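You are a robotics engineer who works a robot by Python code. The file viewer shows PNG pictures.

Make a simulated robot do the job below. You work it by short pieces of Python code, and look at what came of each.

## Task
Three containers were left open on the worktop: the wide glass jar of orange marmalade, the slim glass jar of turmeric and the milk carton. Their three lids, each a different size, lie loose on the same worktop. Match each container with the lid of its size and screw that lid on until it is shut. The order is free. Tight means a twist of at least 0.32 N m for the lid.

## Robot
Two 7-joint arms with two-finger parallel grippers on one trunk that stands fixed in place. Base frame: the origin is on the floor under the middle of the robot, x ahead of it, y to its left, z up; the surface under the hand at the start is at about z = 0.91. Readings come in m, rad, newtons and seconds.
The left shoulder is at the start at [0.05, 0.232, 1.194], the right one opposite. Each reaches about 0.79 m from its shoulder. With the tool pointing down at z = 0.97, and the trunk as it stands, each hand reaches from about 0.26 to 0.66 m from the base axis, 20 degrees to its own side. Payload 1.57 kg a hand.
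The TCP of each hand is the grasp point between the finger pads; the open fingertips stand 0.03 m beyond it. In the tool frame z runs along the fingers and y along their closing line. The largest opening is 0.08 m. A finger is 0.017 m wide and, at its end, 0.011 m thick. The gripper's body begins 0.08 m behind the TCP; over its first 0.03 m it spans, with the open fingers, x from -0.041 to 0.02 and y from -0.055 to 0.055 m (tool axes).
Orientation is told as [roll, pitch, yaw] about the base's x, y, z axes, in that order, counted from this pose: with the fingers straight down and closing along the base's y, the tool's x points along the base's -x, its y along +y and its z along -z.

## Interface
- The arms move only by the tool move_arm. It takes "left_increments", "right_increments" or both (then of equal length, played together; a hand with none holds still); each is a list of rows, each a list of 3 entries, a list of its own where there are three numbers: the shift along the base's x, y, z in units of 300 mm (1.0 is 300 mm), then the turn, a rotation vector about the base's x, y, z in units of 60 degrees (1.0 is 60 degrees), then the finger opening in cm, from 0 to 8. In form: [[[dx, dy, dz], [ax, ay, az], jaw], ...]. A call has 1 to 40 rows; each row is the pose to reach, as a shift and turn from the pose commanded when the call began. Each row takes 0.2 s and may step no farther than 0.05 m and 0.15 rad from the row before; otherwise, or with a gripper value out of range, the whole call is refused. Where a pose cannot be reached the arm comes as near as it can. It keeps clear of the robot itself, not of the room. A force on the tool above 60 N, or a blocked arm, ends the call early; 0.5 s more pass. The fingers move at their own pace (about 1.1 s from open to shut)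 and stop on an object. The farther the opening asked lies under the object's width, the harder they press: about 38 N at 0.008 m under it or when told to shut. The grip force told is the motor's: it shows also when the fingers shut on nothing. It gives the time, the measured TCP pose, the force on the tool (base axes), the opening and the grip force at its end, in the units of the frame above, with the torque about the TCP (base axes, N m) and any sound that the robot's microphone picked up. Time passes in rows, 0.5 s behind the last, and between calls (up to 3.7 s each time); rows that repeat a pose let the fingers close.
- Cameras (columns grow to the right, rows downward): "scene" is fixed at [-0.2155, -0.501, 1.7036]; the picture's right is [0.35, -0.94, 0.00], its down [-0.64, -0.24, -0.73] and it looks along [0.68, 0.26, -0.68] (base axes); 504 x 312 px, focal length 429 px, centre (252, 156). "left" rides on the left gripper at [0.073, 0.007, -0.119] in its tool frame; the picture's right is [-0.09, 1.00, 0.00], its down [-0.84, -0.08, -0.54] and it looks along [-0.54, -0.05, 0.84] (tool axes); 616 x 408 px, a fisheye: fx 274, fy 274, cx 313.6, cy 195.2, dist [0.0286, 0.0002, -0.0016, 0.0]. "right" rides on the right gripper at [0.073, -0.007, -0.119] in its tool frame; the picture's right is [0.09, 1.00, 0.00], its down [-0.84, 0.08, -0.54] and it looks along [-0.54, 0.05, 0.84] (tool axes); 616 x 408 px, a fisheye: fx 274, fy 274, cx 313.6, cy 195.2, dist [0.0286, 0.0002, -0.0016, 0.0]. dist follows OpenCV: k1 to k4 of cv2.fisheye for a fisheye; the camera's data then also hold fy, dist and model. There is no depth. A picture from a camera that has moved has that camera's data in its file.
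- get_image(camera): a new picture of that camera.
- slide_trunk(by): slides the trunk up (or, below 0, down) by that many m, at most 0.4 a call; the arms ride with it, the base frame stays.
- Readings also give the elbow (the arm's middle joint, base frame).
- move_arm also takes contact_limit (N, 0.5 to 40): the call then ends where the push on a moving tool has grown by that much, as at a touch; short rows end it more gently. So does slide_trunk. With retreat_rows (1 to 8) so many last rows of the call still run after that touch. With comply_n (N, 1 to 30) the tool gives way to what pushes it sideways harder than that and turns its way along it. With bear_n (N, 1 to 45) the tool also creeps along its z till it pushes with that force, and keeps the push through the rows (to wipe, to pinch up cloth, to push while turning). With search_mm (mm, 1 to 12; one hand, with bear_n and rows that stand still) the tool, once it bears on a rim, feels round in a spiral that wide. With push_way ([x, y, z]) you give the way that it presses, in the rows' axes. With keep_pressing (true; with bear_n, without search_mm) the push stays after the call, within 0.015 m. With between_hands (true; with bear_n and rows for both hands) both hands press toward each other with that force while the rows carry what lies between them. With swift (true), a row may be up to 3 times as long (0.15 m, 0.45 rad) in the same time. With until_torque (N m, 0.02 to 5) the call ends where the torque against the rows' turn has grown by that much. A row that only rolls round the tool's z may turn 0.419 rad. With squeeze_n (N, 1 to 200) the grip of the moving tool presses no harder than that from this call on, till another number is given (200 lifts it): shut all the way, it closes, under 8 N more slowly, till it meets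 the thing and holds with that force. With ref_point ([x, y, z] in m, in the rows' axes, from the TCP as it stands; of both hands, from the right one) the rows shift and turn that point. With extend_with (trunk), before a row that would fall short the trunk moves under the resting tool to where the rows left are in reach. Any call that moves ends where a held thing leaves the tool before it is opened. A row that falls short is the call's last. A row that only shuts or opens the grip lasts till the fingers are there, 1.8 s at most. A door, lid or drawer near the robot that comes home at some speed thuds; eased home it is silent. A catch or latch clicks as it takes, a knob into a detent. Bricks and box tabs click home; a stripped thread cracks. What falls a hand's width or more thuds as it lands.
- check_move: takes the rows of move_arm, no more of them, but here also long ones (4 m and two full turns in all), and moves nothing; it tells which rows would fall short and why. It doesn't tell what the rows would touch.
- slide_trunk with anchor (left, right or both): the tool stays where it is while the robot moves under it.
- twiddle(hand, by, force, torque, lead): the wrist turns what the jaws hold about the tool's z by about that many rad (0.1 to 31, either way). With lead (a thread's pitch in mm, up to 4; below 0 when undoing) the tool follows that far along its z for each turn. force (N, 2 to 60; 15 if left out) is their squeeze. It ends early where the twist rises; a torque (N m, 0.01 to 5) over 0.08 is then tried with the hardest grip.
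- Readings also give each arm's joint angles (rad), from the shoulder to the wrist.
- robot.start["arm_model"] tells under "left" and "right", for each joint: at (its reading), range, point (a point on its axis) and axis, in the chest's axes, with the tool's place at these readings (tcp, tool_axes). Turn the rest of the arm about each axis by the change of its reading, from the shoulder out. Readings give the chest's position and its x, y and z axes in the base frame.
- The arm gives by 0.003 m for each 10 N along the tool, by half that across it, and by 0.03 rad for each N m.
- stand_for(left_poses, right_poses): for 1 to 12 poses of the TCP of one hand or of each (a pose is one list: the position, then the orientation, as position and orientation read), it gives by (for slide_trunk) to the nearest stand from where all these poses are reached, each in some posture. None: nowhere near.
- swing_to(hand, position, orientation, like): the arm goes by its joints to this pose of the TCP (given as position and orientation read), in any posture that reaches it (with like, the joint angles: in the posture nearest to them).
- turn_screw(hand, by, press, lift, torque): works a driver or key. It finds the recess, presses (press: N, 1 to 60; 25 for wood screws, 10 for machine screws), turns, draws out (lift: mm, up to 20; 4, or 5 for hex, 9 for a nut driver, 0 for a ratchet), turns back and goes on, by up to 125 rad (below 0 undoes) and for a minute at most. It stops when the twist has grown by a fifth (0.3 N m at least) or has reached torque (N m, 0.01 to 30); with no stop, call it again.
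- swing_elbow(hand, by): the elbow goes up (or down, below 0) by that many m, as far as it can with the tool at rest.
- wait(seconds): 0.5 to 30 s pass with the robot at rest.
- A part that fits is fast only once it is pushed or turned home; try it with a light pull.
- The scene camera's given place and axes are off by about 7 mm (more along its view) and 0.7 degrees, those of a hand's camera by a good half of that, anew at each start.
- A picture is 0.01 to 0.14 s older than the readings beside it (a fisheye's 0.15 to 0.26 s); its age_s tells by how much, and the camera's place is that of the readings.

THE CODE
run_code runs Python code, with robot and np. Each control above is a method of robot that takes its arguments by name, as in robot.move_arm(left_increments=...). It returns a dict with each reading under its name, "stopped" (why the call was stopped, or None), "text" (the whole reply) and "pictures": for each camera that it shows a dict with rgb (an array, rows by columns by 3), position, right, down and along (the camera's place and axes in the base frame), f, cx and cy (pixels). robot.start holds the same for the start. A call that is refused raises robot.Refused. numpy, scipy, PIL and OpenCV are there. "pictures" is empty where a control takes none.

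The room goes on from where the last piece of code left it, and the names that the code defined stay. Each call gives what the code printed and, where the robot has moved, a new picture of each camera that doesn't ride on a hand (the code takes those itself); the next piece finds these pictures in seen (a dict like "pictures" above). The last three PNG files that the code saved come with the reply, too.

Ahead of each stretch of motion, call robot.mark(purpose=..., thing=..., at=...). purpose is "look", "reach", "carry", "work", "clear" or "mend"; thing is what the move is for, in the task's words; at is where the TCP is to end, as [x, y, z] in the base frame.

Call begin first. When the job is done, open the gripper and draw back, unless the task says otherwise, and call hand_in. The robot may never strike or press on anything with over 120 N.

Request:
begin()

```text
The code runs in /workdir/runs/start0.
time: 0.0
left_position: [0.3464, -0.0294, 1.3076]
left_orientation: [-0.001, 0.0, 0.001]
left_force: [0.2, 0.1, -0.6]
left_ft_torque: [0.03, 0.01, -0.03]
left_grip_width: 0.0799
left_gripper_force: 0.1
left_joint angles: [2.265, 0.005, -1.351, 1.133, 2.166, -2.009, 1.346]
left_elbow: [0.2725, 0.2128, 1.3851]
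right_position: [0.3517, -0.4467, 1.2896]
right_orientation: [-0.001, 0.0, -0.001]
right_force: [-0.7, 0.0, 0.5]
right_ft_torque: [0.02, -0.03, 0.0]
right_grip_width: 0.0801
right_gripper_force: 0.0
right_joint angles: [2.189, -0.168, 1.312, 1.335, 1.005, 2.011, 1.763]
right_elbow: [0.2822, -0.2016, 1.371]
trunk travel left (down, up): [-0.363, 0.08]
chest position: [0.001, -0.0008, 1.1941]
chest axes: [[1.0, 0.0, 0.0], [0.0, 1.0, 0.0], [0.0, 0.0, 1.0]]
at 0 s; pictures: scene
```

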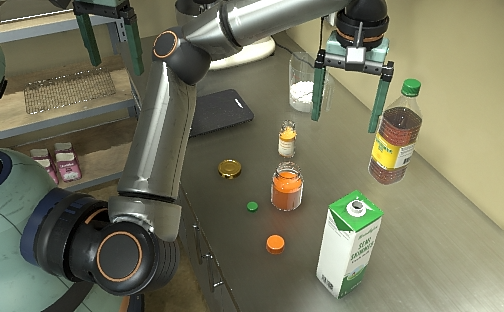

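```python
from PIL import Image
import cv2, json
print(robot.start.keys())
print(robot.start['arm_model'])
P={}
for c in ['scene','left','right']:
    r=robot.get_image(camera=c)
    p=r['pictures'][c]; P[c]=p
    print(c,{k:v for k,v in p.items() if k!='rgb'})
    s=3 if c=='scene' else 2
    im=Image.fromarray(p['rgb']); im.resize((im.width*s,im.height*s),Image.LANCZOS).save(f'{c}.png')
```

```text
dict_keys(['stopped', 'text', 'time', 'left_position', 'left_orientation', 'left_force', 'left_ft_torque', 'left_grip_width', 'left_gripper_force', 'left_joint angles', 'left_elbow', 'right_position', 'right_orientation', 'right_force', 'right_ft_torque', 'right_grip_width', 'right_gripper_force', 'right_joint angles', 'right_elbow', 'trunk travel left (down, up)', 'chest position', 'chest axes', 'pictures', 'arm_model'])
{'left': {'at': [2.26456, 0.00436, -1.35088, 1.13272, 2.16526, -2.00905, 1.34635], 'range': [[-1.15192, 2.96706], [-0.40143, 2.56563], [-2.56563, 2.56563], [0.03491, 2.51327], [-2.86234, 2.86234], [-2.00713, 2.00713], [-3.00197, 3.00197]], 'point': [[0.05, 0.1677, 0.0], [0.05, 0.2321, 0.0], [0.1179, 0.2325, 0.0565], [0.2737, 0.2139, 0.1917], [0.3073, 0.1418, 0.2407], [0.3466, -0.0291, 0.3232], [0.3466, -0.0292, 0.2682]], 'axis': [[0.0, -1.0, 0.0], [-0.6395, 0.0, 0.7688], [-0.7688, -0.0044, -0.6395], [0.6248, -0.2181, -0.7497], [-0.2029, 0.8819, -0.4256], [-0.9746, -0.2241, 0.0001], [-0.0002, 0.0013, 1.0]], 'slides': [False, False, False, False, False, False, False], 'tcp': [0.3466, -0.0294, 0.1132], 'tool_axes': [[-1.0, -0.0016, -0.0002], [-0.0016, 1.0, -0.0013], [0.0002, -0.0013, -1.0]]}, 'right': {'at': [2.18899, -0.16825, 1.31319, 1.3357, 1.00461, 2.00992, 1.76226], 'range': [[-1.15192, 2.96706], [-0.40143, 2.56563], [-2.56563, 2.56563], [0.03491, 2.51327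], [-2.86234, 2.86234], [-2.00713, 2.00713], [-3.00197, 3.00197]], 'point': [[0.05, -0.1677, 0.0], [0.05, -0.2321, 0.0], [0.121, -0.2173, 0.0505], [0.2863, -0.2018, 0.1743], [0.3177, -0.2751, 0.2229], [0.351, -0.4473, 0.3055], [0.351, -0.4473, 0.2505]], 'axis': [[0.0, -1.0, 0.0], [0.5796, 0.0, -0.8149], [0.8034, 0.1674, 0.5714], [0.5953, -0.2511, -0.7633], [0.1719, -0.8881, 0.4263], [0.9817, 0.1902, 0.0004], [0.0006, -0.0011, -1.0]], 'slides': [False, False, False, False, False, False, False], 'tcp': [0.3511, -0.4475, 0.0955], 'tool_axes': [[-1.0, 0.0001, -0.0006], [0.0001, 1.0, -0.0011], [0.0006, -0.0011, -1.0]]}}
scene {'position': array([-0.2155, -0.501 ,  1.7036]), 'right': array([ 0.3512, -0.9363,  0.    ]), 'down': array([-0.6391, -0.2398, -0.7308]), 'along': array([ 0.6842,  0.2567, -0.6826]), 'f': 428.6, 'cx': 252.0, 'cy': 156.0, 'age_s': 0.047}
left {'position': array([ 0.2728, -0.0229,  1.426 ]), 'right': array([ 0.0906,  0.9959, -0.0015]), 'down': array([ 0.8371, -0.0753,  0.5419]), 'along': array([ 0.5396, -0.0503, -0.8405]), 'f': 274.0, 'cx': 313.6, 'cy': 195.2, 'fy': 274.0, 'dist': array([ 0.0286,  0.0002, -0.0016,  0.    ]), 'model': 'fisheye', 'age_s': 0.229}
right {'position': array([ 0.2776, -0.4534,  1.4075]), 'right': array([-9.290e-02,  9.957e-01,  5.000e-04]), 'down': array([0.8359, 0.0777, 0.5434]), 'along': array([ 0.541 ,  0.0509, -0.8395]), 'f': 274.0, 'cx': 313.6, 'cy': 195.2, 'fy': 274.0, 'dist': array([ 0.0286,  0.0002, -0.0016,  0.    ]), 'model': 'fisheye', 'age_s': 0.19}
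at 0 s; pictures: scene.png, left.png, right.png
```

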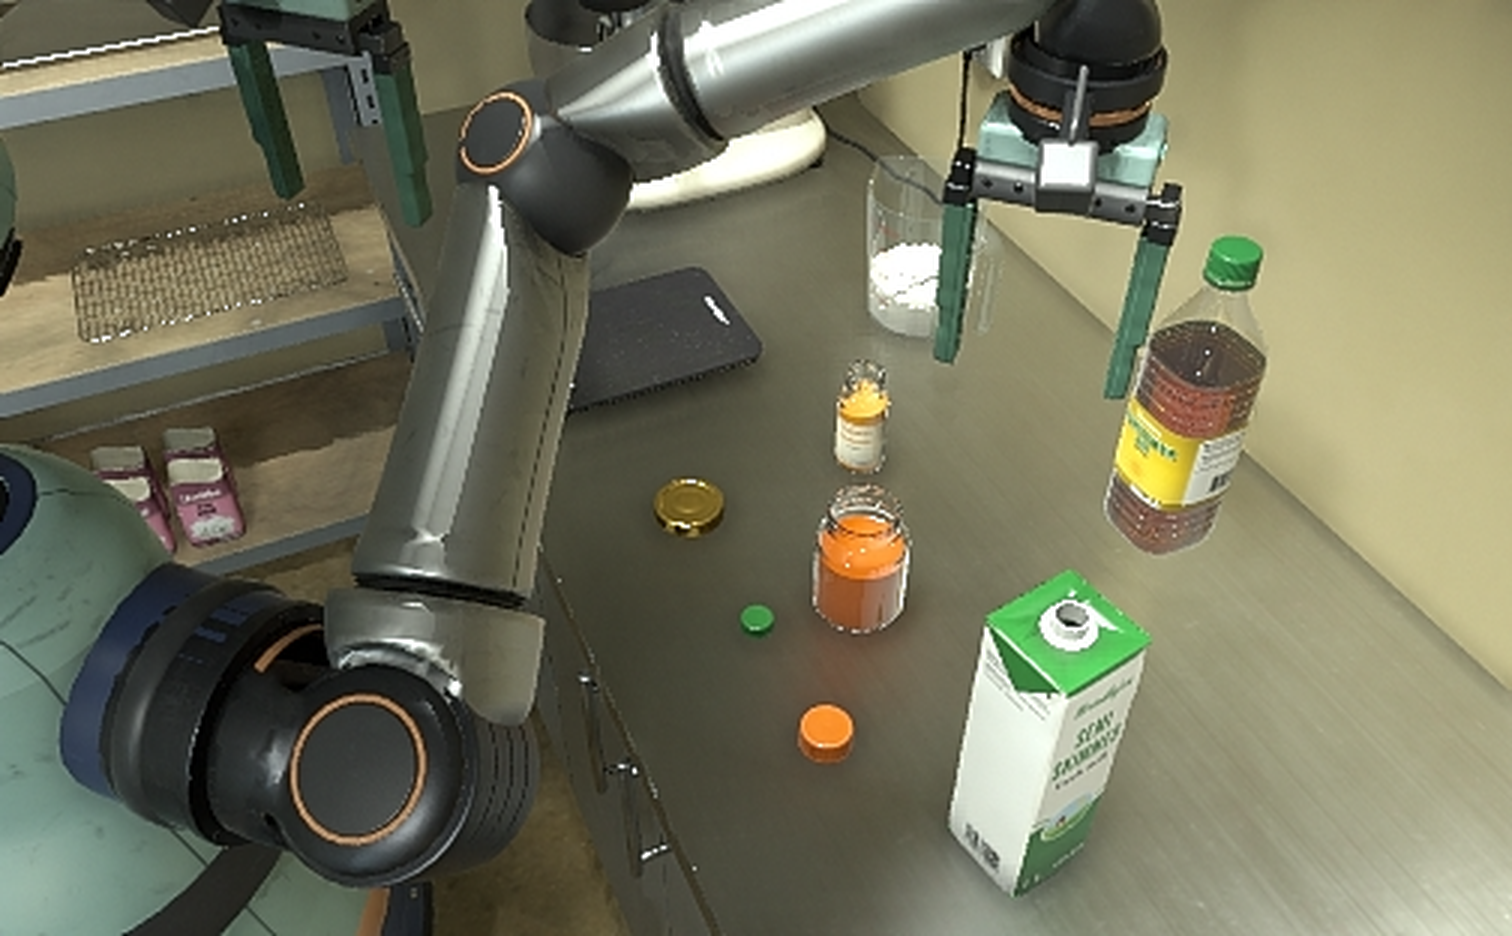

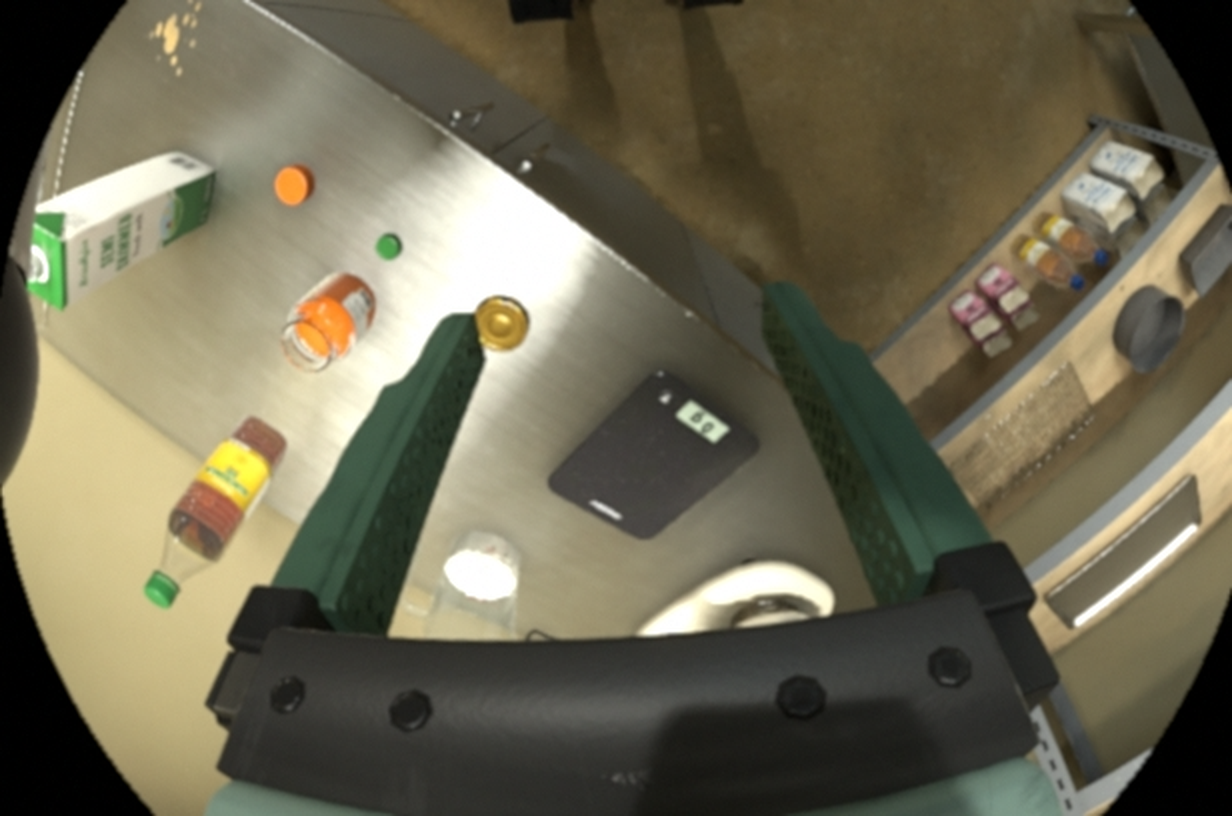

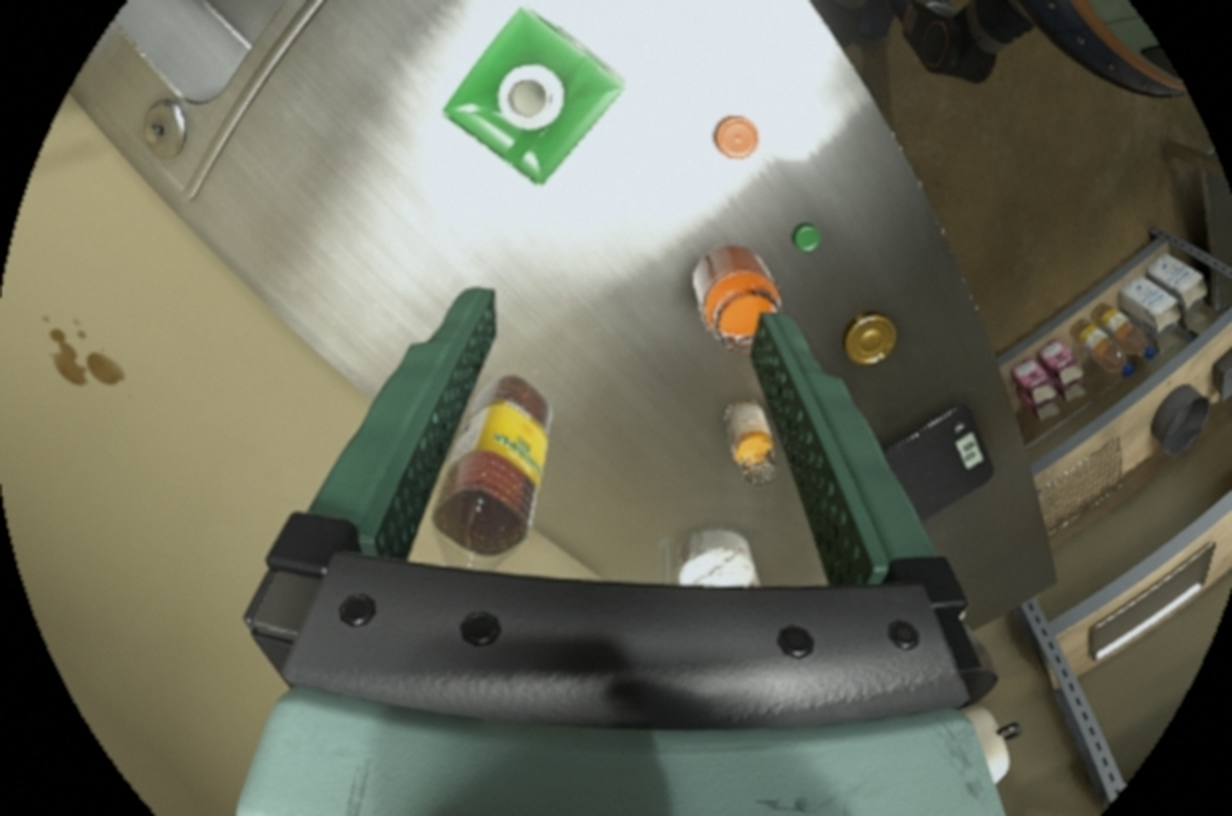

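```python
from scipy.spatial.transform import Rotation as Rot
from scipy.optimize import least_squares
from PIL import ImageDraw
def grab(c,n=6):
    acc=0
    for i in range(n):
        p=robot.get_image(camera=c)['pictures'][c]; acc=acc+p['rgb'].astype(float)
    p=dict(p); p['rgb']=(acc/n).round().astype(np.uint8); return p
def proj(p,X):
    X=np.atleast_2d(X)-p['position']
    x=X@p['right'];y=X@p['down'];z=X@p['along']
    if p.get('model')=='fisheye':
        r=np.hypot(x,y);th=np.arctan2(r,z);k=p['dist']
        td=th*(1+k[0]*th**2+k[1]*th**4+k[2]*th**6+k[3]*th**8)
        s=td/np.maximum(r,1e-12)
        return np.stack([p['cx']+p['f']*x*s,p['cy']+p['fy']*y*s],1)
    return np.stack([p['cx']+p['f']*x/z,p['cy']+p['f']*y/z],1)
def ray(p,u,v):
    a=(u-p['cx'])/p['f'];b=(v-p['cy'])/p.get('fy',p['f'])
    if p.get('model')=='fisheye':
        td=np.hypot(a,b);th=td;k=p['dist']
        for i in range(20): th=td/(1+k[0]*th**2+k[1]*th**4+k[2]*th**6+k[3]*th**8)
        s=np.sin(th)/max(td,1e-12); d=a*s*p['right']+b*s*p['down']+np.cos(th)*p['along']
    else: d=a*p['right']+b*p['down']+p['along']
    return d/np.linalg.norm(d)
def onz(p,u,v,z):
    d=ray(p,u,v);return p['position']+d*(z-p['position'][2])/d[2]
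def tri(obs):
    A=np.zeros((3,3));b=np.zeros(3)
    for p,u,v in obs:
        d=ray(p,u,v);M=np.eye(3)-np.outer(d,d);A+=M;b+=M@p['position']
    X=np.linalg.solve(A,b)
    return X,[ (proj(p,X)[0]-[u,v]).round(1) for p,u,v in obs]
def crop(p,u0,v0,u1,v1,s=8,curves=(),grid=10,fn=None):
    im=Image.fromarray(p['rgb']).crop((u0,v0,u1,v1)).resize(((u1-u0)*s,(v1-v0)*s),Image.BICUBIC)
    d=ImageDraw.Draw(im)
    if grid:
        for u in range(-(-u0//grid)*grid,u1,grid):
            x=(u-u0+.5)*s; d.line([(x,0),(x,8)],fill='cyan'); d.text((x+2,8),str(u),fill='cyan')
            for v in range(-(-v0//grid)*grid,v1,grid):
                y=(v-v0+.5)*s; d.ellipse([x-1,y-1,x+1,y+1],fill='cyan')
        for v in range(-(-v0//grid)*grid,v1,grid):
            y=(v-v0+.5)*s; d.line([(0,y),(8,y)],fill='cyan'); d.text((10,y-5),str(v),fill='cyan')
    cols=['red','blue','magenta','lime','yellow']
    for i,C in enumerate(curves):
        q=proj(p,C)
        for u,v in q:
            x=(u-u0+.5)*s;y=(v-v0+.5)*s; d.ellipse([x-1,y-1,x+1,y+1],fill=cols[i%5])
    if fn: im.save(fn)
    return im
def circ(c,r,n=60):
    a=np.linspace(0,2*np.pi,n,endpoint=False)
    return np.array(c)+np.stack([r*np.cos(a),r*np.sin(a),0*a],1)
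P0={c:grab(c) for c in ['scene','left','right']}
crop(P0['scene'],205,110,395,305,7,fn='a.png')
crop(P0['left'],0,60,280,200,6,fn='b.png')
crop(P0['right'],210,0,460,250,6,fn='c.png')
```

```text
at 0 s; pictures: a.png, b.png, c.png
```

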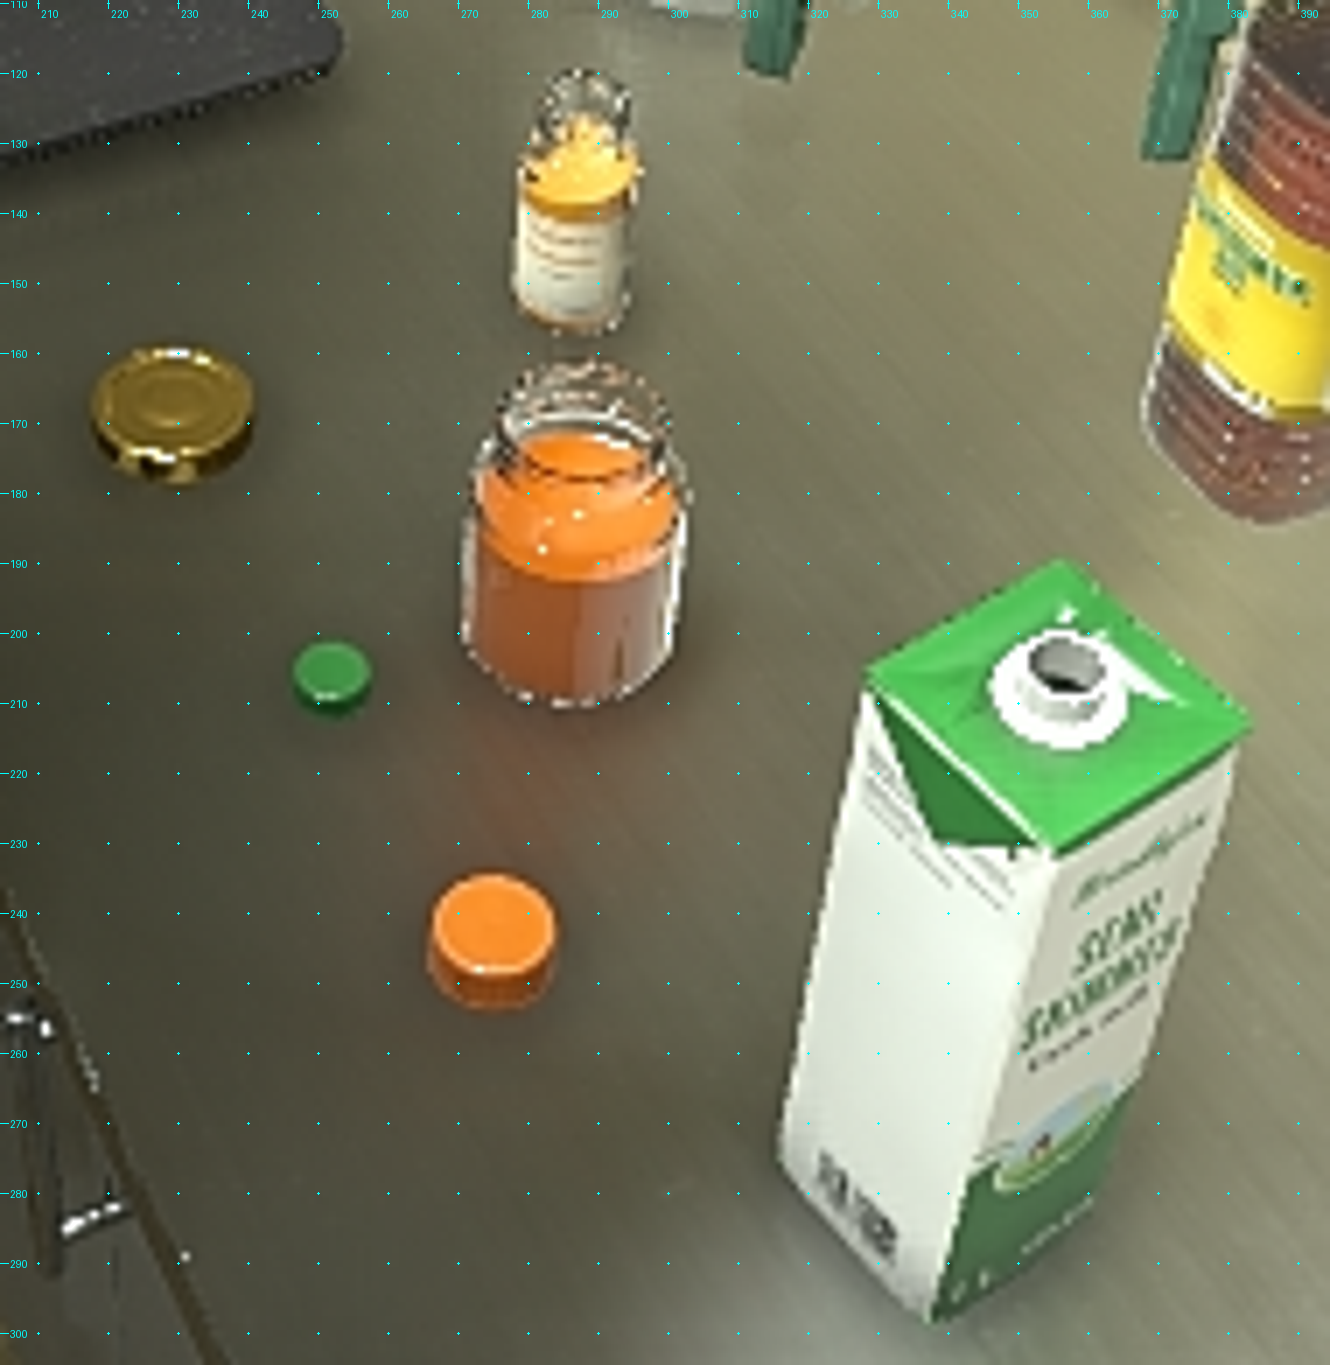

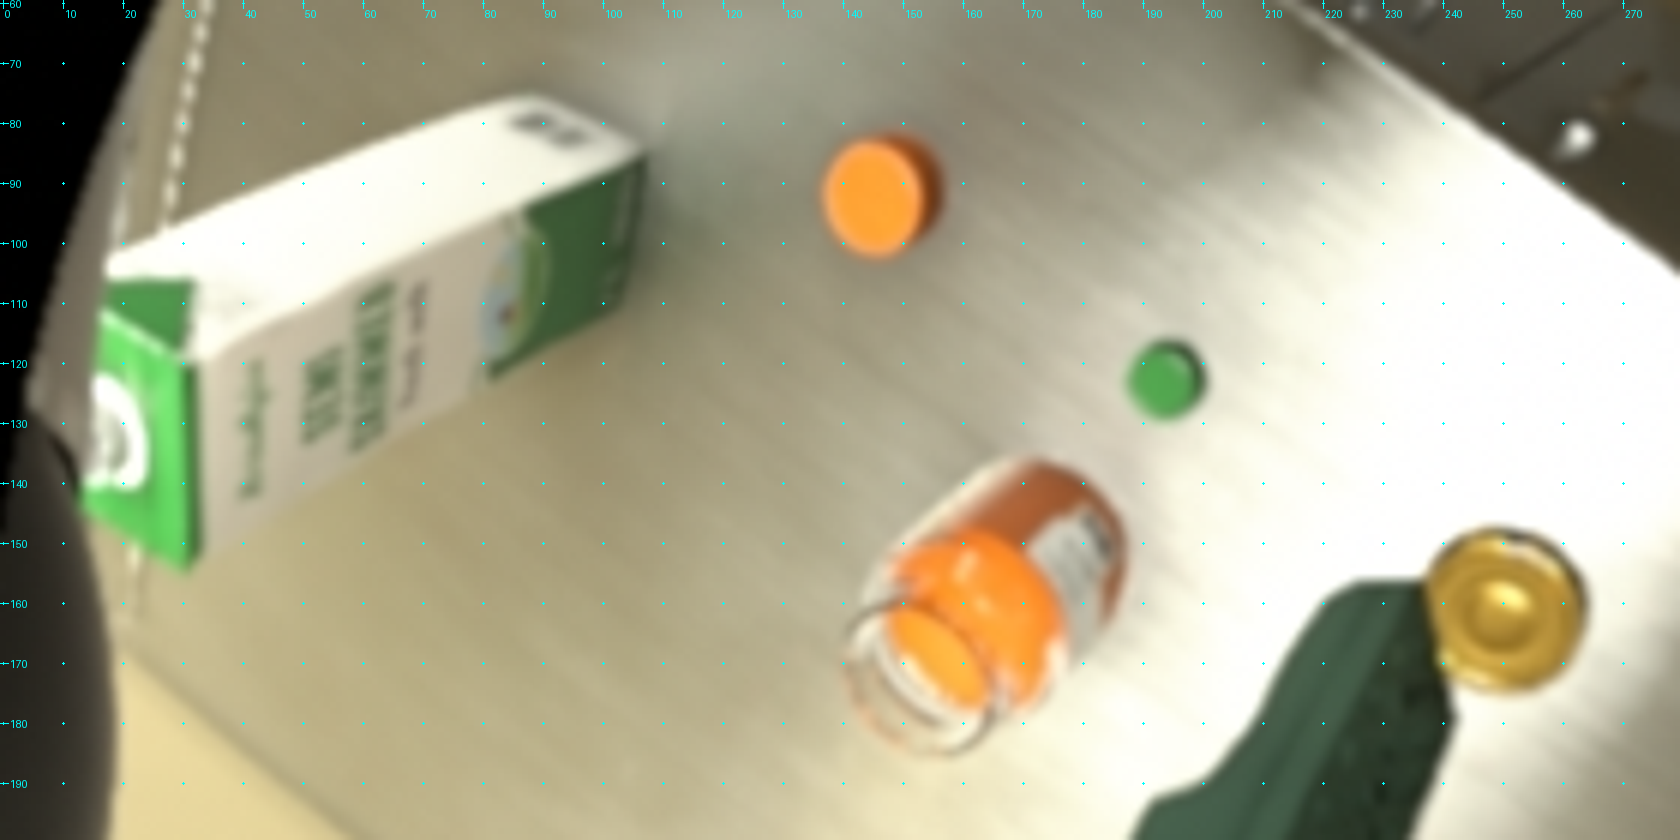

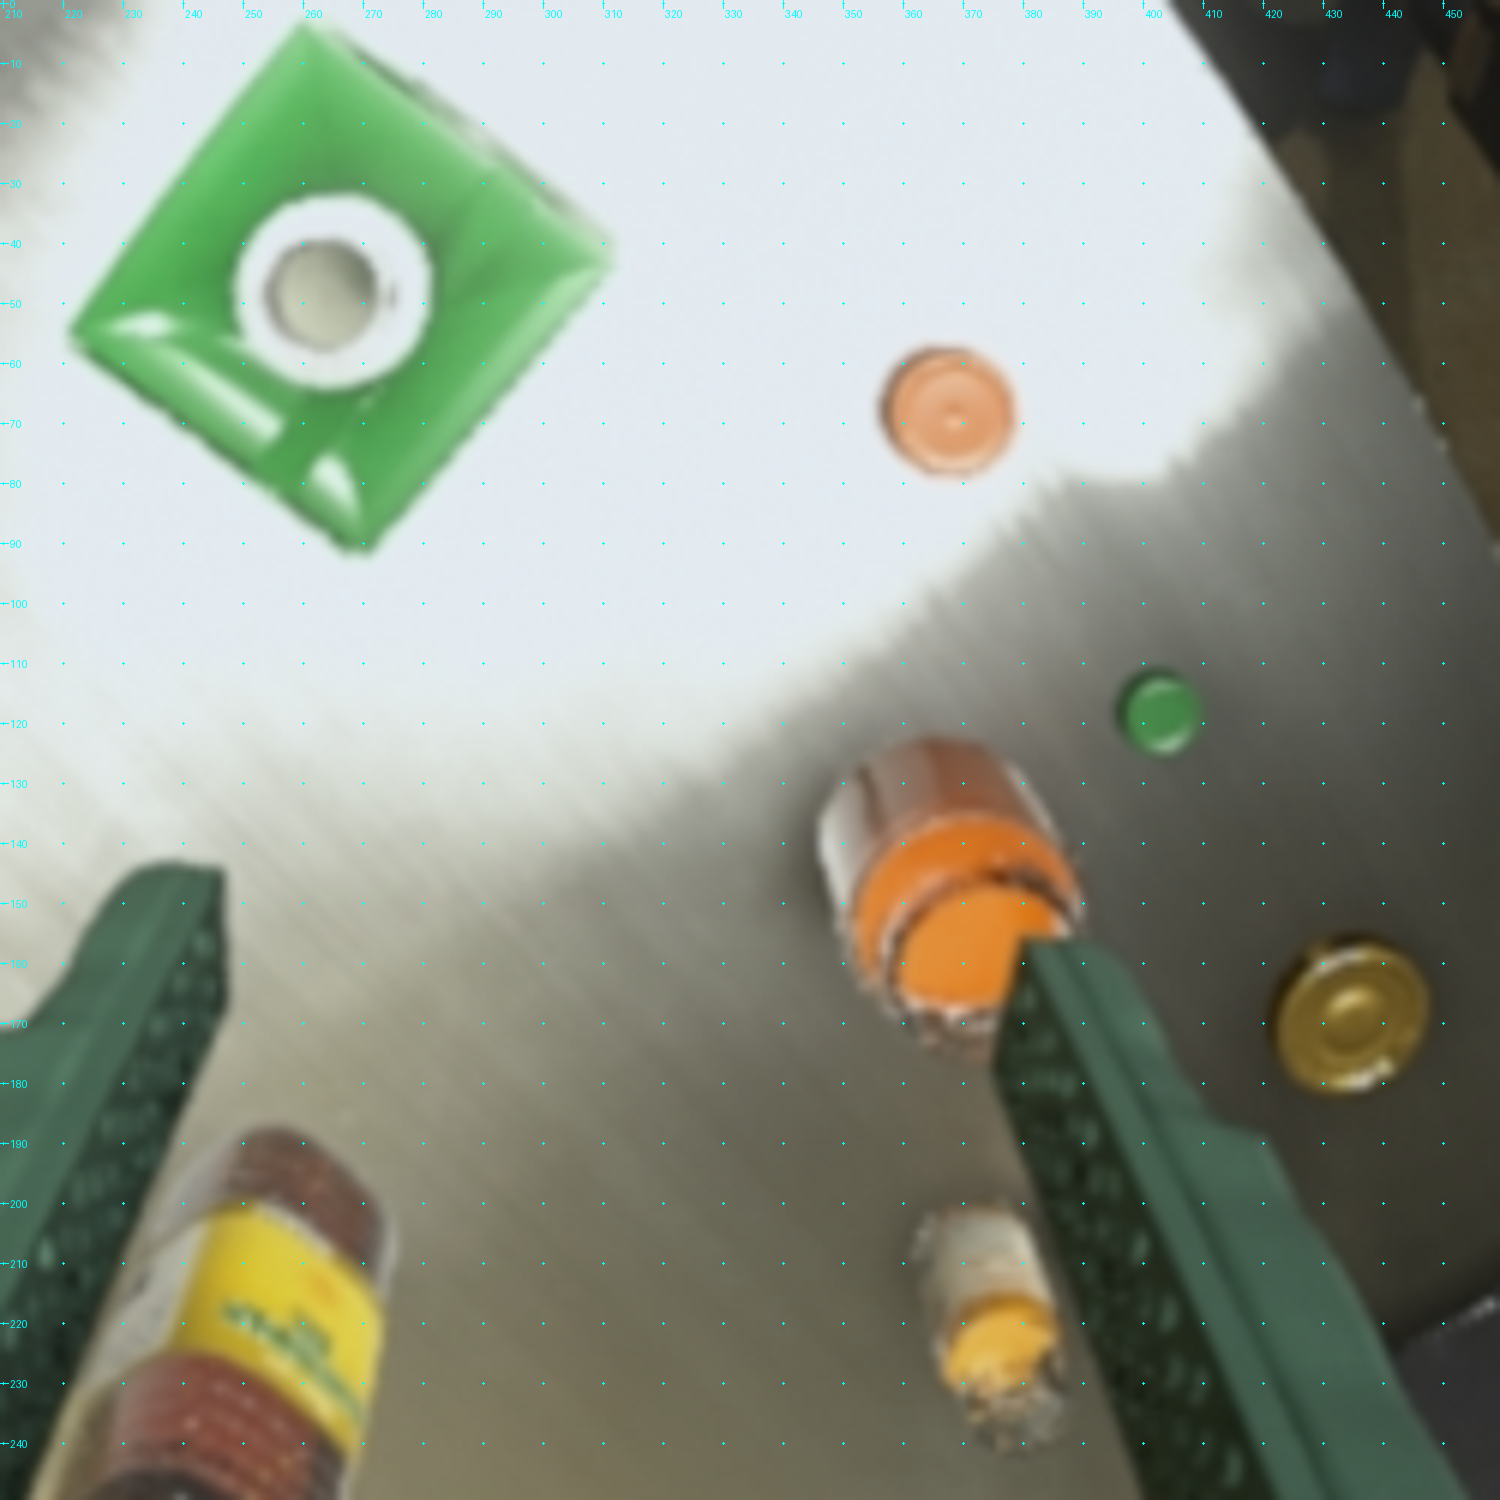

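```python
np.set_printoptions(precision=4,suppress=True,linewidth=150)
S,L,R=P0['scene'],P0['left'],P0['right']
pts={'orange':[(S,274.9,241.5),(L,145,92.5),(R,368.2,68.7)],
'green':[(S,251.9,205.3),(L,193.3,123.2),(R,403.2,118.7)],
'gold':[(S,229.2,167),(L,250,161.8),(R,435,169)],
'spout':[(S,356.9,204.3),(R,263.2,48.5)],
'marm':[(S,287.7,169.7),(L,152.8,172.3),(R,374,161)],
'marmsurf':[(S,287,181.8),(L,161.5,163),(R,370,151.5)],
'turm':[(S,288.2,124.3),(R,379,234)],
'turmsurf':[(S,287.4,133.3),(R,376.3,224)],
'c1':[(S,328,205.5),(R,312.5,42),(L,30.5,119)],
'c2':[(S,356.5,189.5),(R,269,93),(L,30.5,154.5)],
'c3':[(S,383.5,212.5),(R,220.5,55)],
'c4':[(S,355,230.5),(R,260,2.5)],
'bottlecap':[(S,411.5,83.5),(L,79,297)]}
for k,o in pts.items():
    X,e=tri(o);print(k,X,e)
    if len(o)==3: print('    LR',tri(o[1:]))
for k,(u,v) in {'cbot4':(337.5,298.5),'cbot1':(315.5,276),'cbot3':(360.5,283),'bottlebase':(385,170),'cup':(302,100),'scale':(253.5,118),'scale2':(233,88),'edge':(180,182),'edge2':(238,310)}.items(): print(k,onz(S,u,v,0.91))
for u,v in [(330,185),(381,221),(322,270),(273,242)]: print(onz(L,u,v,0.925))
for u,v in [(40,50),(170,188),(290,285)]: print('wall',onz(R,u,v,0.91))
```

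```text
orange [ 0.3177 -0.3569  0.9401] [array([ 1.4, -0.7]), array([0.9, 0.1]), array([ 0.8, -1.6])]
    LR (array([ 0.3187, -0.3582,  0.9414]), [array([0.2, 0.9]), array([ 0.1, -1.1])])
green [ 0.401  -0.273   0.9307] [array([1.4, 0.1]), array([0.5, 0. ]), array([ 1.4, -0.4])]
    LR (array([ 0.4019, -0.275 ,  0.9291]), [array([0.1, 0.3]), array([ 0.1, -0.4])])
gold [ 0.4992 -0.174   0.9291] [array([1.3, 1. ]), array([ 0.2, -0.1]), array([1.7, 0.8])]
    LR (array([ 0.5006, -0.1759,  0.9246]), [array([-0. , -0.4]), array([-0. ,  0.3])])
spout [ 0.292  -0.4993  1.147 ] [array([-0.9,  0. ]), array([-1.5,  0.2])]
marm [ 0.4535 -0.3387  1.0226] [array([1.2, 0.2]), array([ 0.2, -0.6]), array([1.4, 0.5])]
    LR (array([ 0.4545, -0.3406,  1.021 ]), [array([-0. , -0.4]), array([-0.1,  0.5])])
marmsurf [ 0.4532 -0.339   0.9847] [array([ 1. , -0.2]), array([ 0.3, -0.6]), array([0.9, 0.1])]
    LR (array([ 0.454 , -0.3404,  0.9842]), [array([-0. , -0.3]), array([-0. ,  0.3])])
turm [ 0.602  -0.2949  1.0253] [array([1.3, 1.3]), array([2.1, 1.3])]
turmsurf [ 0.5989 -0.2957  0.9987] [array([1.4, 1.3]), array([2.2, 1.2])]
c1 [ 0.2797 -0.4548  1.1425] [array([ 0.3, -1.3]), array([-0.8, -3.6]), array([1.3, 0.4])]
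    LR (array([ 0.2805, -0.4538,  1.1453]), [array([ 0.3, -2.6]), array([0.5, 1.4])])
c2 [ 0.3322 -0.4928  1.1448] [array([-0.1, -1.6]), array([-1.8, -2.5]), array([ 1.1, -0.4])]
    LR (array([ 0.3325, -0.4903,  1.1489]), [array([ 0.1, -1.2]), array([0.2, 0.7])])
c3 [ 0.3    -0.5445  1.135 ] [array([-1.2,  0.2]), array([-2. ,  0.6])]
c4 [ 0.2476 -0.507   1.1329] [array([-0.7, -0. ]), array([-1.1,  0.2])]
bottlecap [ 0.6289 -0.5478  1.1936] [array([ 0.1, -0.5]), array([ 0.1, -0.5])]
cbot4 [ 0.249  -0.5094  0.91  ]
cbot1 [ 0.283  -0.4555  0.91  ]
cbot3 [ 0.2997 -0.5463  0.91  ]
bottlebase [ 0.6521 -0.5478  0.91  ]
cup [ 0.8776 -0.2593  0.91  ]
scale [ 0.7378 -0.1482  0.91  ]
scale2 [ 0.8629 -0.0301  0.91  ]
edge [ 0.4247 -0.0649  0.91  ]
edge2 [ 0.1565 -0.3321  0.91  ]
[ 0.5719 -0.0158  0.925 ]
[0.6812 0.0995 0.925 ]
[ 0.8372 -0.052   0.925 ]
[ 0.7234 -0.1661  0.925 ]
wall [ 0.2549 -1.0976  0.91  ]
wall [ 0.6092 -0.7568  0.91  ]
wall [ 0.9105 -0.4622  0.91  ]
at 0 s; pictures: none, as the robot has not moved
```

```python
def rad(p,X,du):
    return du
def wid(p,X,u0,v0,u1,v1):
    d=np.linalg.norm(X-p['position']); a=np.arccos(ray(p,u0,v0)@ray(p,u1,v1)); return 2*d*np.sin(a/2)
T={k:tri(o)[0] for k,o in pts.items()}
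print('orange',wid(S,T['orange'],266,241.5,283.8,241.5),wid(R,T['orange'],368.2,58,368.2,79.2))
print('green',wid(S,T['green'],246.3,205.3,257.6,205.3),wid(R,T['green'],403.2,112,403.2,125.2))
print('gold',wid(S,T['gold'],217.6,167,240.9,167),wid(L,T['gold'],236.8,161,264,161))
print('marm body',wid(S,T['marmsurf'],270.7,185,302.6,185),'neck',wid(S,T['marm'],275.5,170,300,170))
print('turm body',wid(S,T['turmsurf'],278.3,137,295.6,137),'neck',wid(S,T['turm'],281.4,125,294.8,125))
print('spout in',wid(R,T['spout'],253.5,48.5,272.7,48.5),'out',wid(S,T['spout'],350.4,205,363,205),'flange',wid(R,T['spout'],248.5,48.5,281.5,48.5))
for a,b in [('c1','c2'),('c2','c3'),('c3','c4'),('c4','c1')]:
    d=T[b]-T[a];print(a,b,np.linalg.norm(d[:2]),np.degrees(np.arctan2(d[1],d[0])))
cc=[onz(R,u,v,1.137) for u,v in [(313,41),(269,93),(220,55),(260,2)]]
for i in range(4):
    d=cc[(i+1)%4]-cc[i];print(cc[i],np.linalg.norm(d[:2]),np.degrees(np.arctan2(d[1],d[0])))
crop(S,265,112,310,165,24,fn='a.png',grid=5)
crop(S,325,185,388,240,20,fn='b.png',grid=5)
crop(S,210,150,310,260,12,fn='c.png',grid=5)
```

```text
orange 0.03826994740305667 0.03612280695570322
green 0.026573162558425473 0.024587276964050556
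gold 0.05977340536759298 0.05578737766964768
marm body 0.07336573785524621 neck 0.05491949550474368
turm body 0.04391438521403547 neck 0.033502306281780345
spout in 0.017513820263835765 out 0.020776968861354137 flange 0.030093940321022687
c1 c2 0.06481335993341648 -35.929163480665935
c2 c3 0.06089612698724879 -121.89649004410947
c3 c4 0.06442561770010612 144.40818960866463
c4 c1 0.061302929500917286 58.44111992587535
[ 0.2821 -0.4534  1.137 ] 0.0665222268745507 -35.50054992204592
[ 0.3363 -0.492   1.137 ] 0.062463336965086345 -126.38548273294941
[ 0.2992 -0.5423  1.137 ] 0.06376290030088277 144.40004506882147
[ 0.2474 -0.5052  1.137 ] 0.062371088445268306 56.14835191259267
at 0 s; pictures: a.png, b.png, c.png
```

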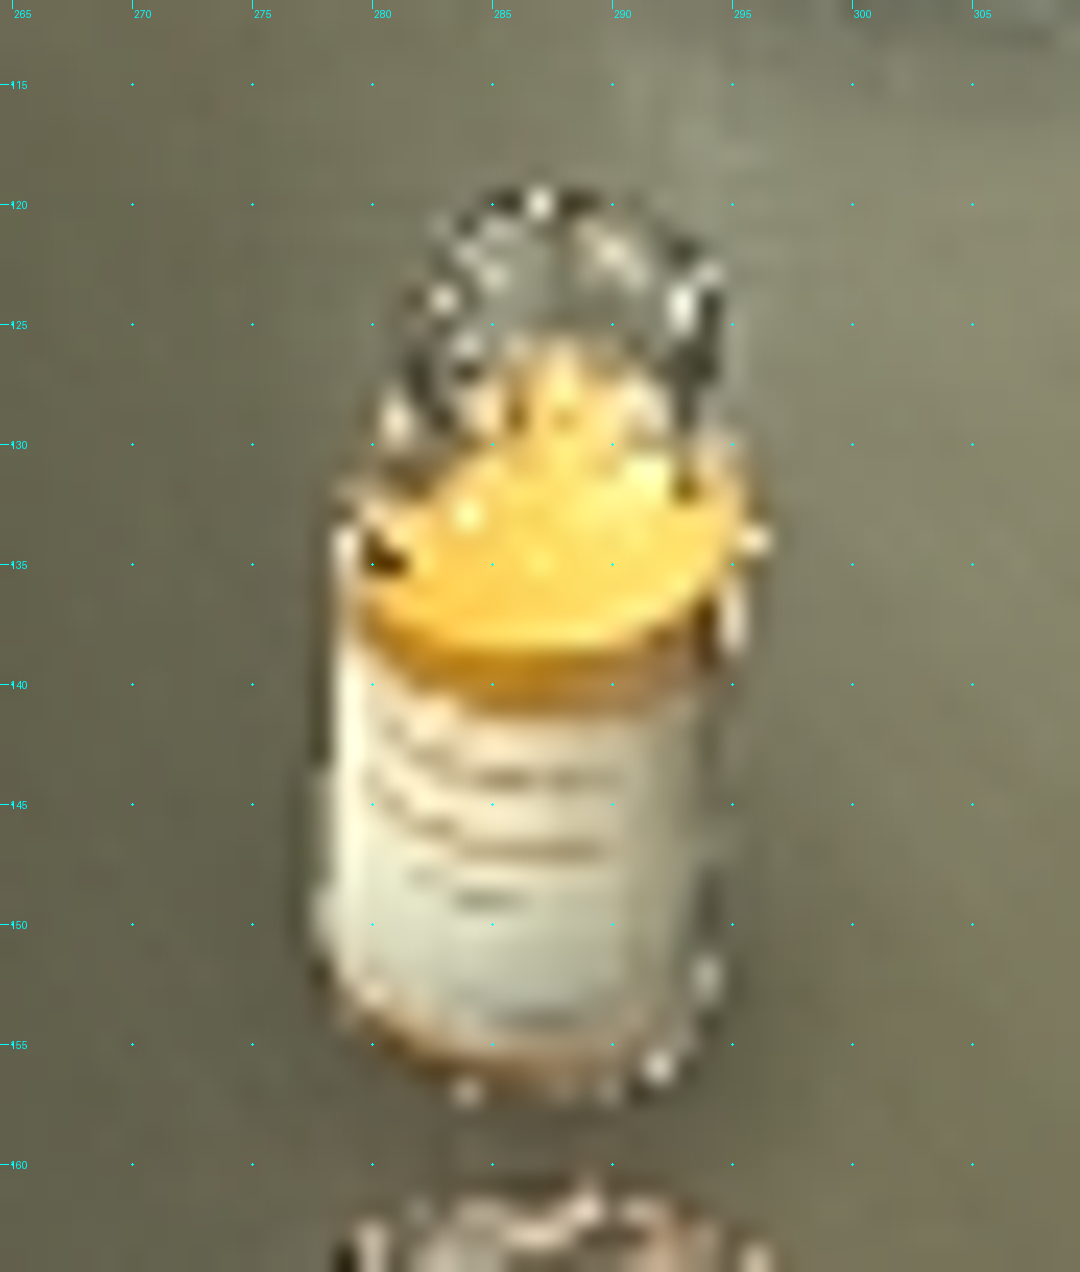

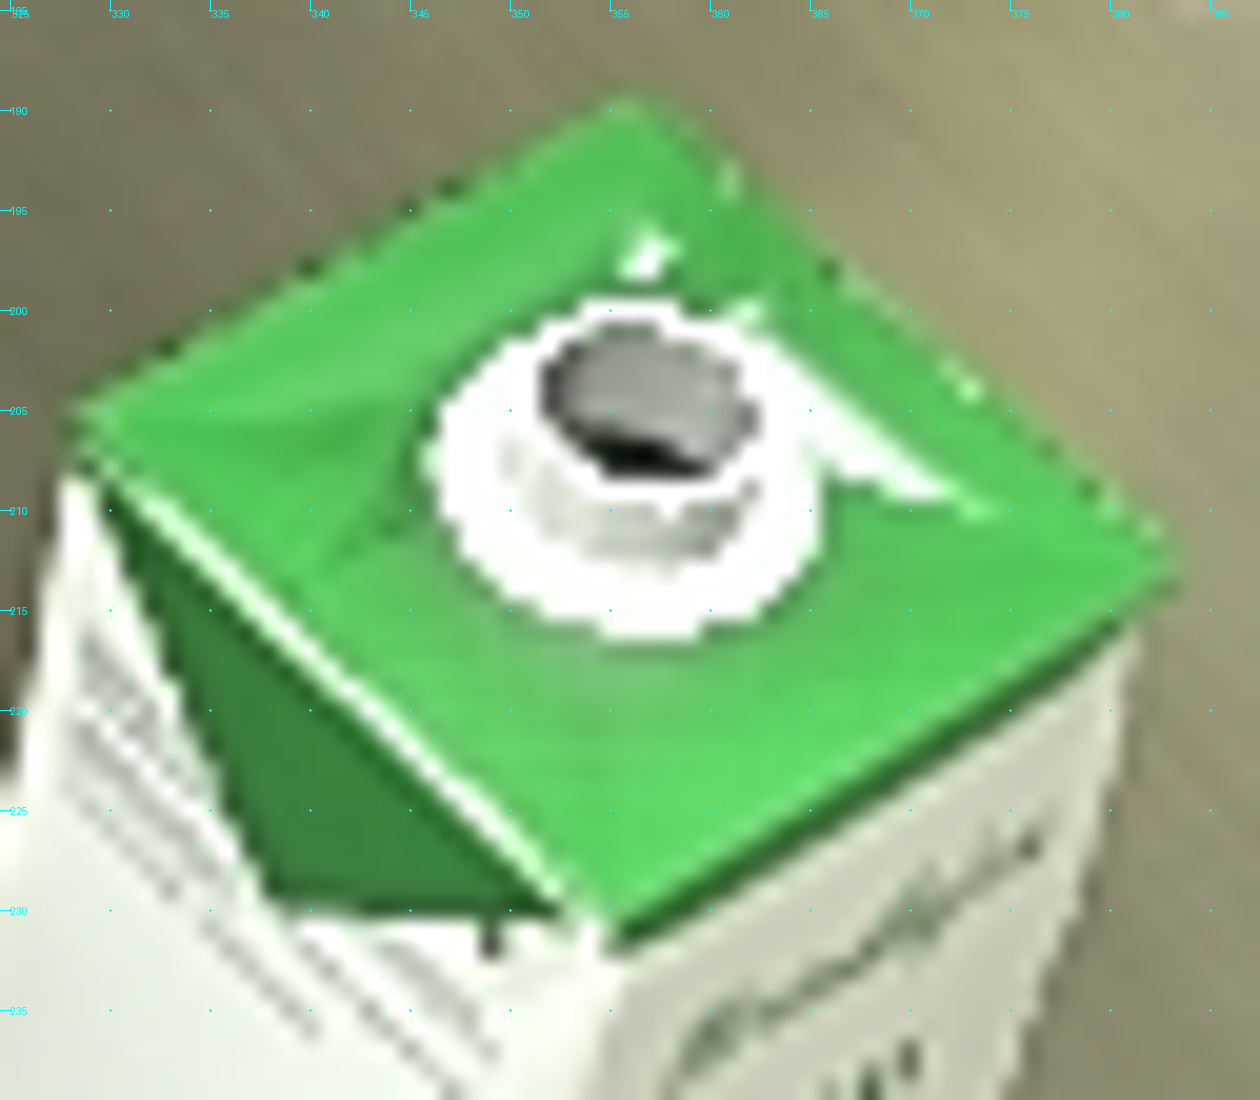

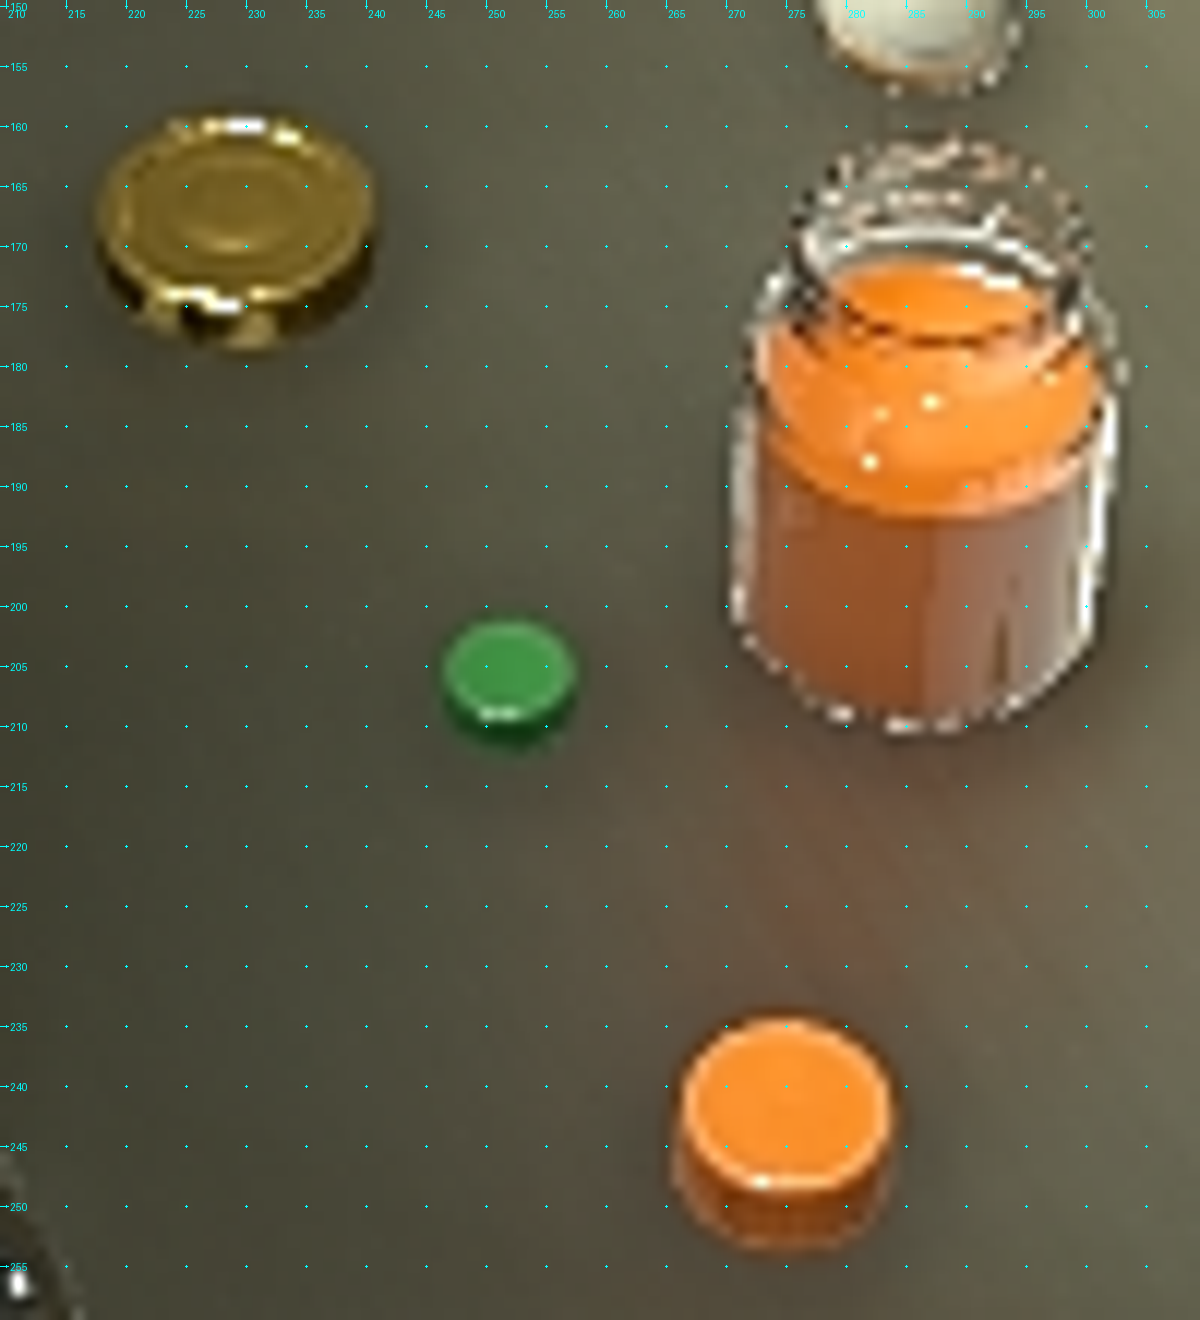

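```python
AM=robot.start['arm_model']
R0=np.diag([-1.,1,-1])
def fk(h,q,chest=(0.001,-0.0008,1.1941),allp=False):
    m=AM[h];Rm=np.eye(3);t=np.zeros(3);pts_=[]
    for i in range(7):
        a=np.array(m['axis'][i]);a/=np.linalg.norm(a);p=np.array(m['point'][i])
        pts_.append(Rm@p+t+chest)
        Ri=Rot.from_rotvec(a*(q[i]-m['at'][i])).as_matrix()
        t=t+Rm@(p-Ri@p);Rm=Rm@Ri
    P_=Rm@np.array(m['tcp'])+t+chest;RR=Rm@np.array(m['tool_axes']).T
    return (P_,RR,np.array(pts_)) if allp else (P_,RR)
def ik(h,p,RR,q0,chest=(0.001,-0.0008,1.1941),reg=1e-3,marg=0.01):
    lo,hi=np.array(AM[h]['range']).T;lo=lo+marg;hi=hi-marg
    q0=np.clip(q0,lo+1e-4,hi-1e-4)
    def f(q):
        P_,Q=fk(h,q,chest);return np.r_[P_-p,0.2*Rot.from_matrix(Q@RR.T).as_rotvec(),reg*(q-q0)]
    s=least_squares(f,q0,bounds=(lo,hi));return s.x,np.linalg.norm(s.fun[:3]),np.linalg.norm(s.fun[3:6])/0.2
def rpy2R(o): return Rot.from_euler('xyz',o).as_matrix()@R0
def R2rpy(RR): return Rot.from_matrix(RR@R0.T).as_euler('xyz')
qL=np.array(robot.start['left_joint angles']);qR=np.array(robot.start['right_joint angles'])
print(fk('left',qL,allp=True))
# nearest reach of left with horizontal closing line
def near(h,target,cz,ntry=12):
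    lo,hi=np.array(AM[h]['range']).T;lo=lo+.03;hi=hi-.03;best=[]
    rng=np.random.default_rng(0)
    for k in range(ntry):
        q0=rng.uniform(lo,hi)
        def f(q):
            P_,Q=fk(h,q,(0.001,-0.0008,cz));return np.r_[P_-target,0.3*Q[2,1]]
        s=least_squares(f,q0,bounds=(lo,hi),max_nfev=60);best.append((s.cost,s.x))
    c,q=min(best,key=lambda a:a[0]);P_,Q=fk(h,q,(0.001,-0.0008,cz));return P_-target,Q[:,2],q
for nm,t in [('marm',[0.454,-0.34,0.965]),('turm',[0.602,-0.296,0.965]),('carton',[0.291,-0.499,1.05])]:
    for cz in [1.194,1.12,1.05]:
        print(nm,cz,*near('left',np.array(t),cz,6))
```

```text
(array([ 0.3475, -0.03  ,  1.3075]), array([[-1.    , -0.0013,  0.0001],
       [-0.0013,  1.    , -0.0016],
       [-0.0001, -0.0016, -1.    ]]), array([[ 0.051 ,  0.1669,  1.1941],
       [ 0.051 ,  0.2313,  1.1941],
       [ 0.1189,  0.2318,  1.2506],
       [ 0.2746,  0.2133,  1.3859],
       [ 0.3082,  0.1412,  1.4349],
       [ 0.3475, -0.0297,  1.5175],
       [ 0.3475, -0.0298,  1.4625]]))
marm 1.194 [-0.0014  0.0037  0.0004] [ 0.1941 -0.9787 -0.0672] [ 1.19   -0.3704 -1.9044  0.7445  0.9327  0.3612  0.4847]
marm 1.12 [ 0.     -0.0002 -0.    ] [ 0.1354 -0.9893  0.0541] [ 1.3114 -0.3488 -1.8788  0.8143  0.9774  0.4396  0.5288]
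marm 1.05 [ 0. -0. -0.] [ 0.0655 -0.9785  0.1955] [ 1.4533 -0.3696 -1.9559  0.8055  1.1409  0.6147  0.5694]
turm 1.194 [-0.0141  0.0186  0.0059] [ 0.5638 -0.7853 -0.2558] [ 1.1762 -0.3714 -1.5422  0.5688 -2.4036  0.0505  0.4911]
turm 1.12 [-0.0052  0.0071  0.0015] [ 0.5786 -0.8029 -0.1433] [ 1.2977 -0.3714 -1.5969  0.6118 -0.5597 -0.0604 -1.2104]
turm 1.05 [-0.  0.  0.] [ 0.5785 -0.8116 -0.082 ] [ 1.4183 -0.3714 -1.5804  0.6425 -0.1794 -0.068   1.6338]
carton 1.194 [-0.002   0.1092  0.0011] [ 0.0074 -0.9998 -0.0197] [ 1.0293 -0.3714 -1.56    1.2451  0.3536 -0.0662  0.6722]
carton 1.12 [ 0.003   0.1093 -0.0009] [-0.0391 -0.9992 -0.0035] [ 1.2848 -0.3714 -1.5582  1.292   0.4356 -0.0618  0.8458]
carton 1.05 [0.0049 0.1096 0.0001] [-0.0474 -0.9988  0.0118] [ 1.5709 -0.3714 -1.5788  1.3124 -0.2908 -0.0684  1.8636]
at 0 s; pictures: none, as the robot has not moved
```

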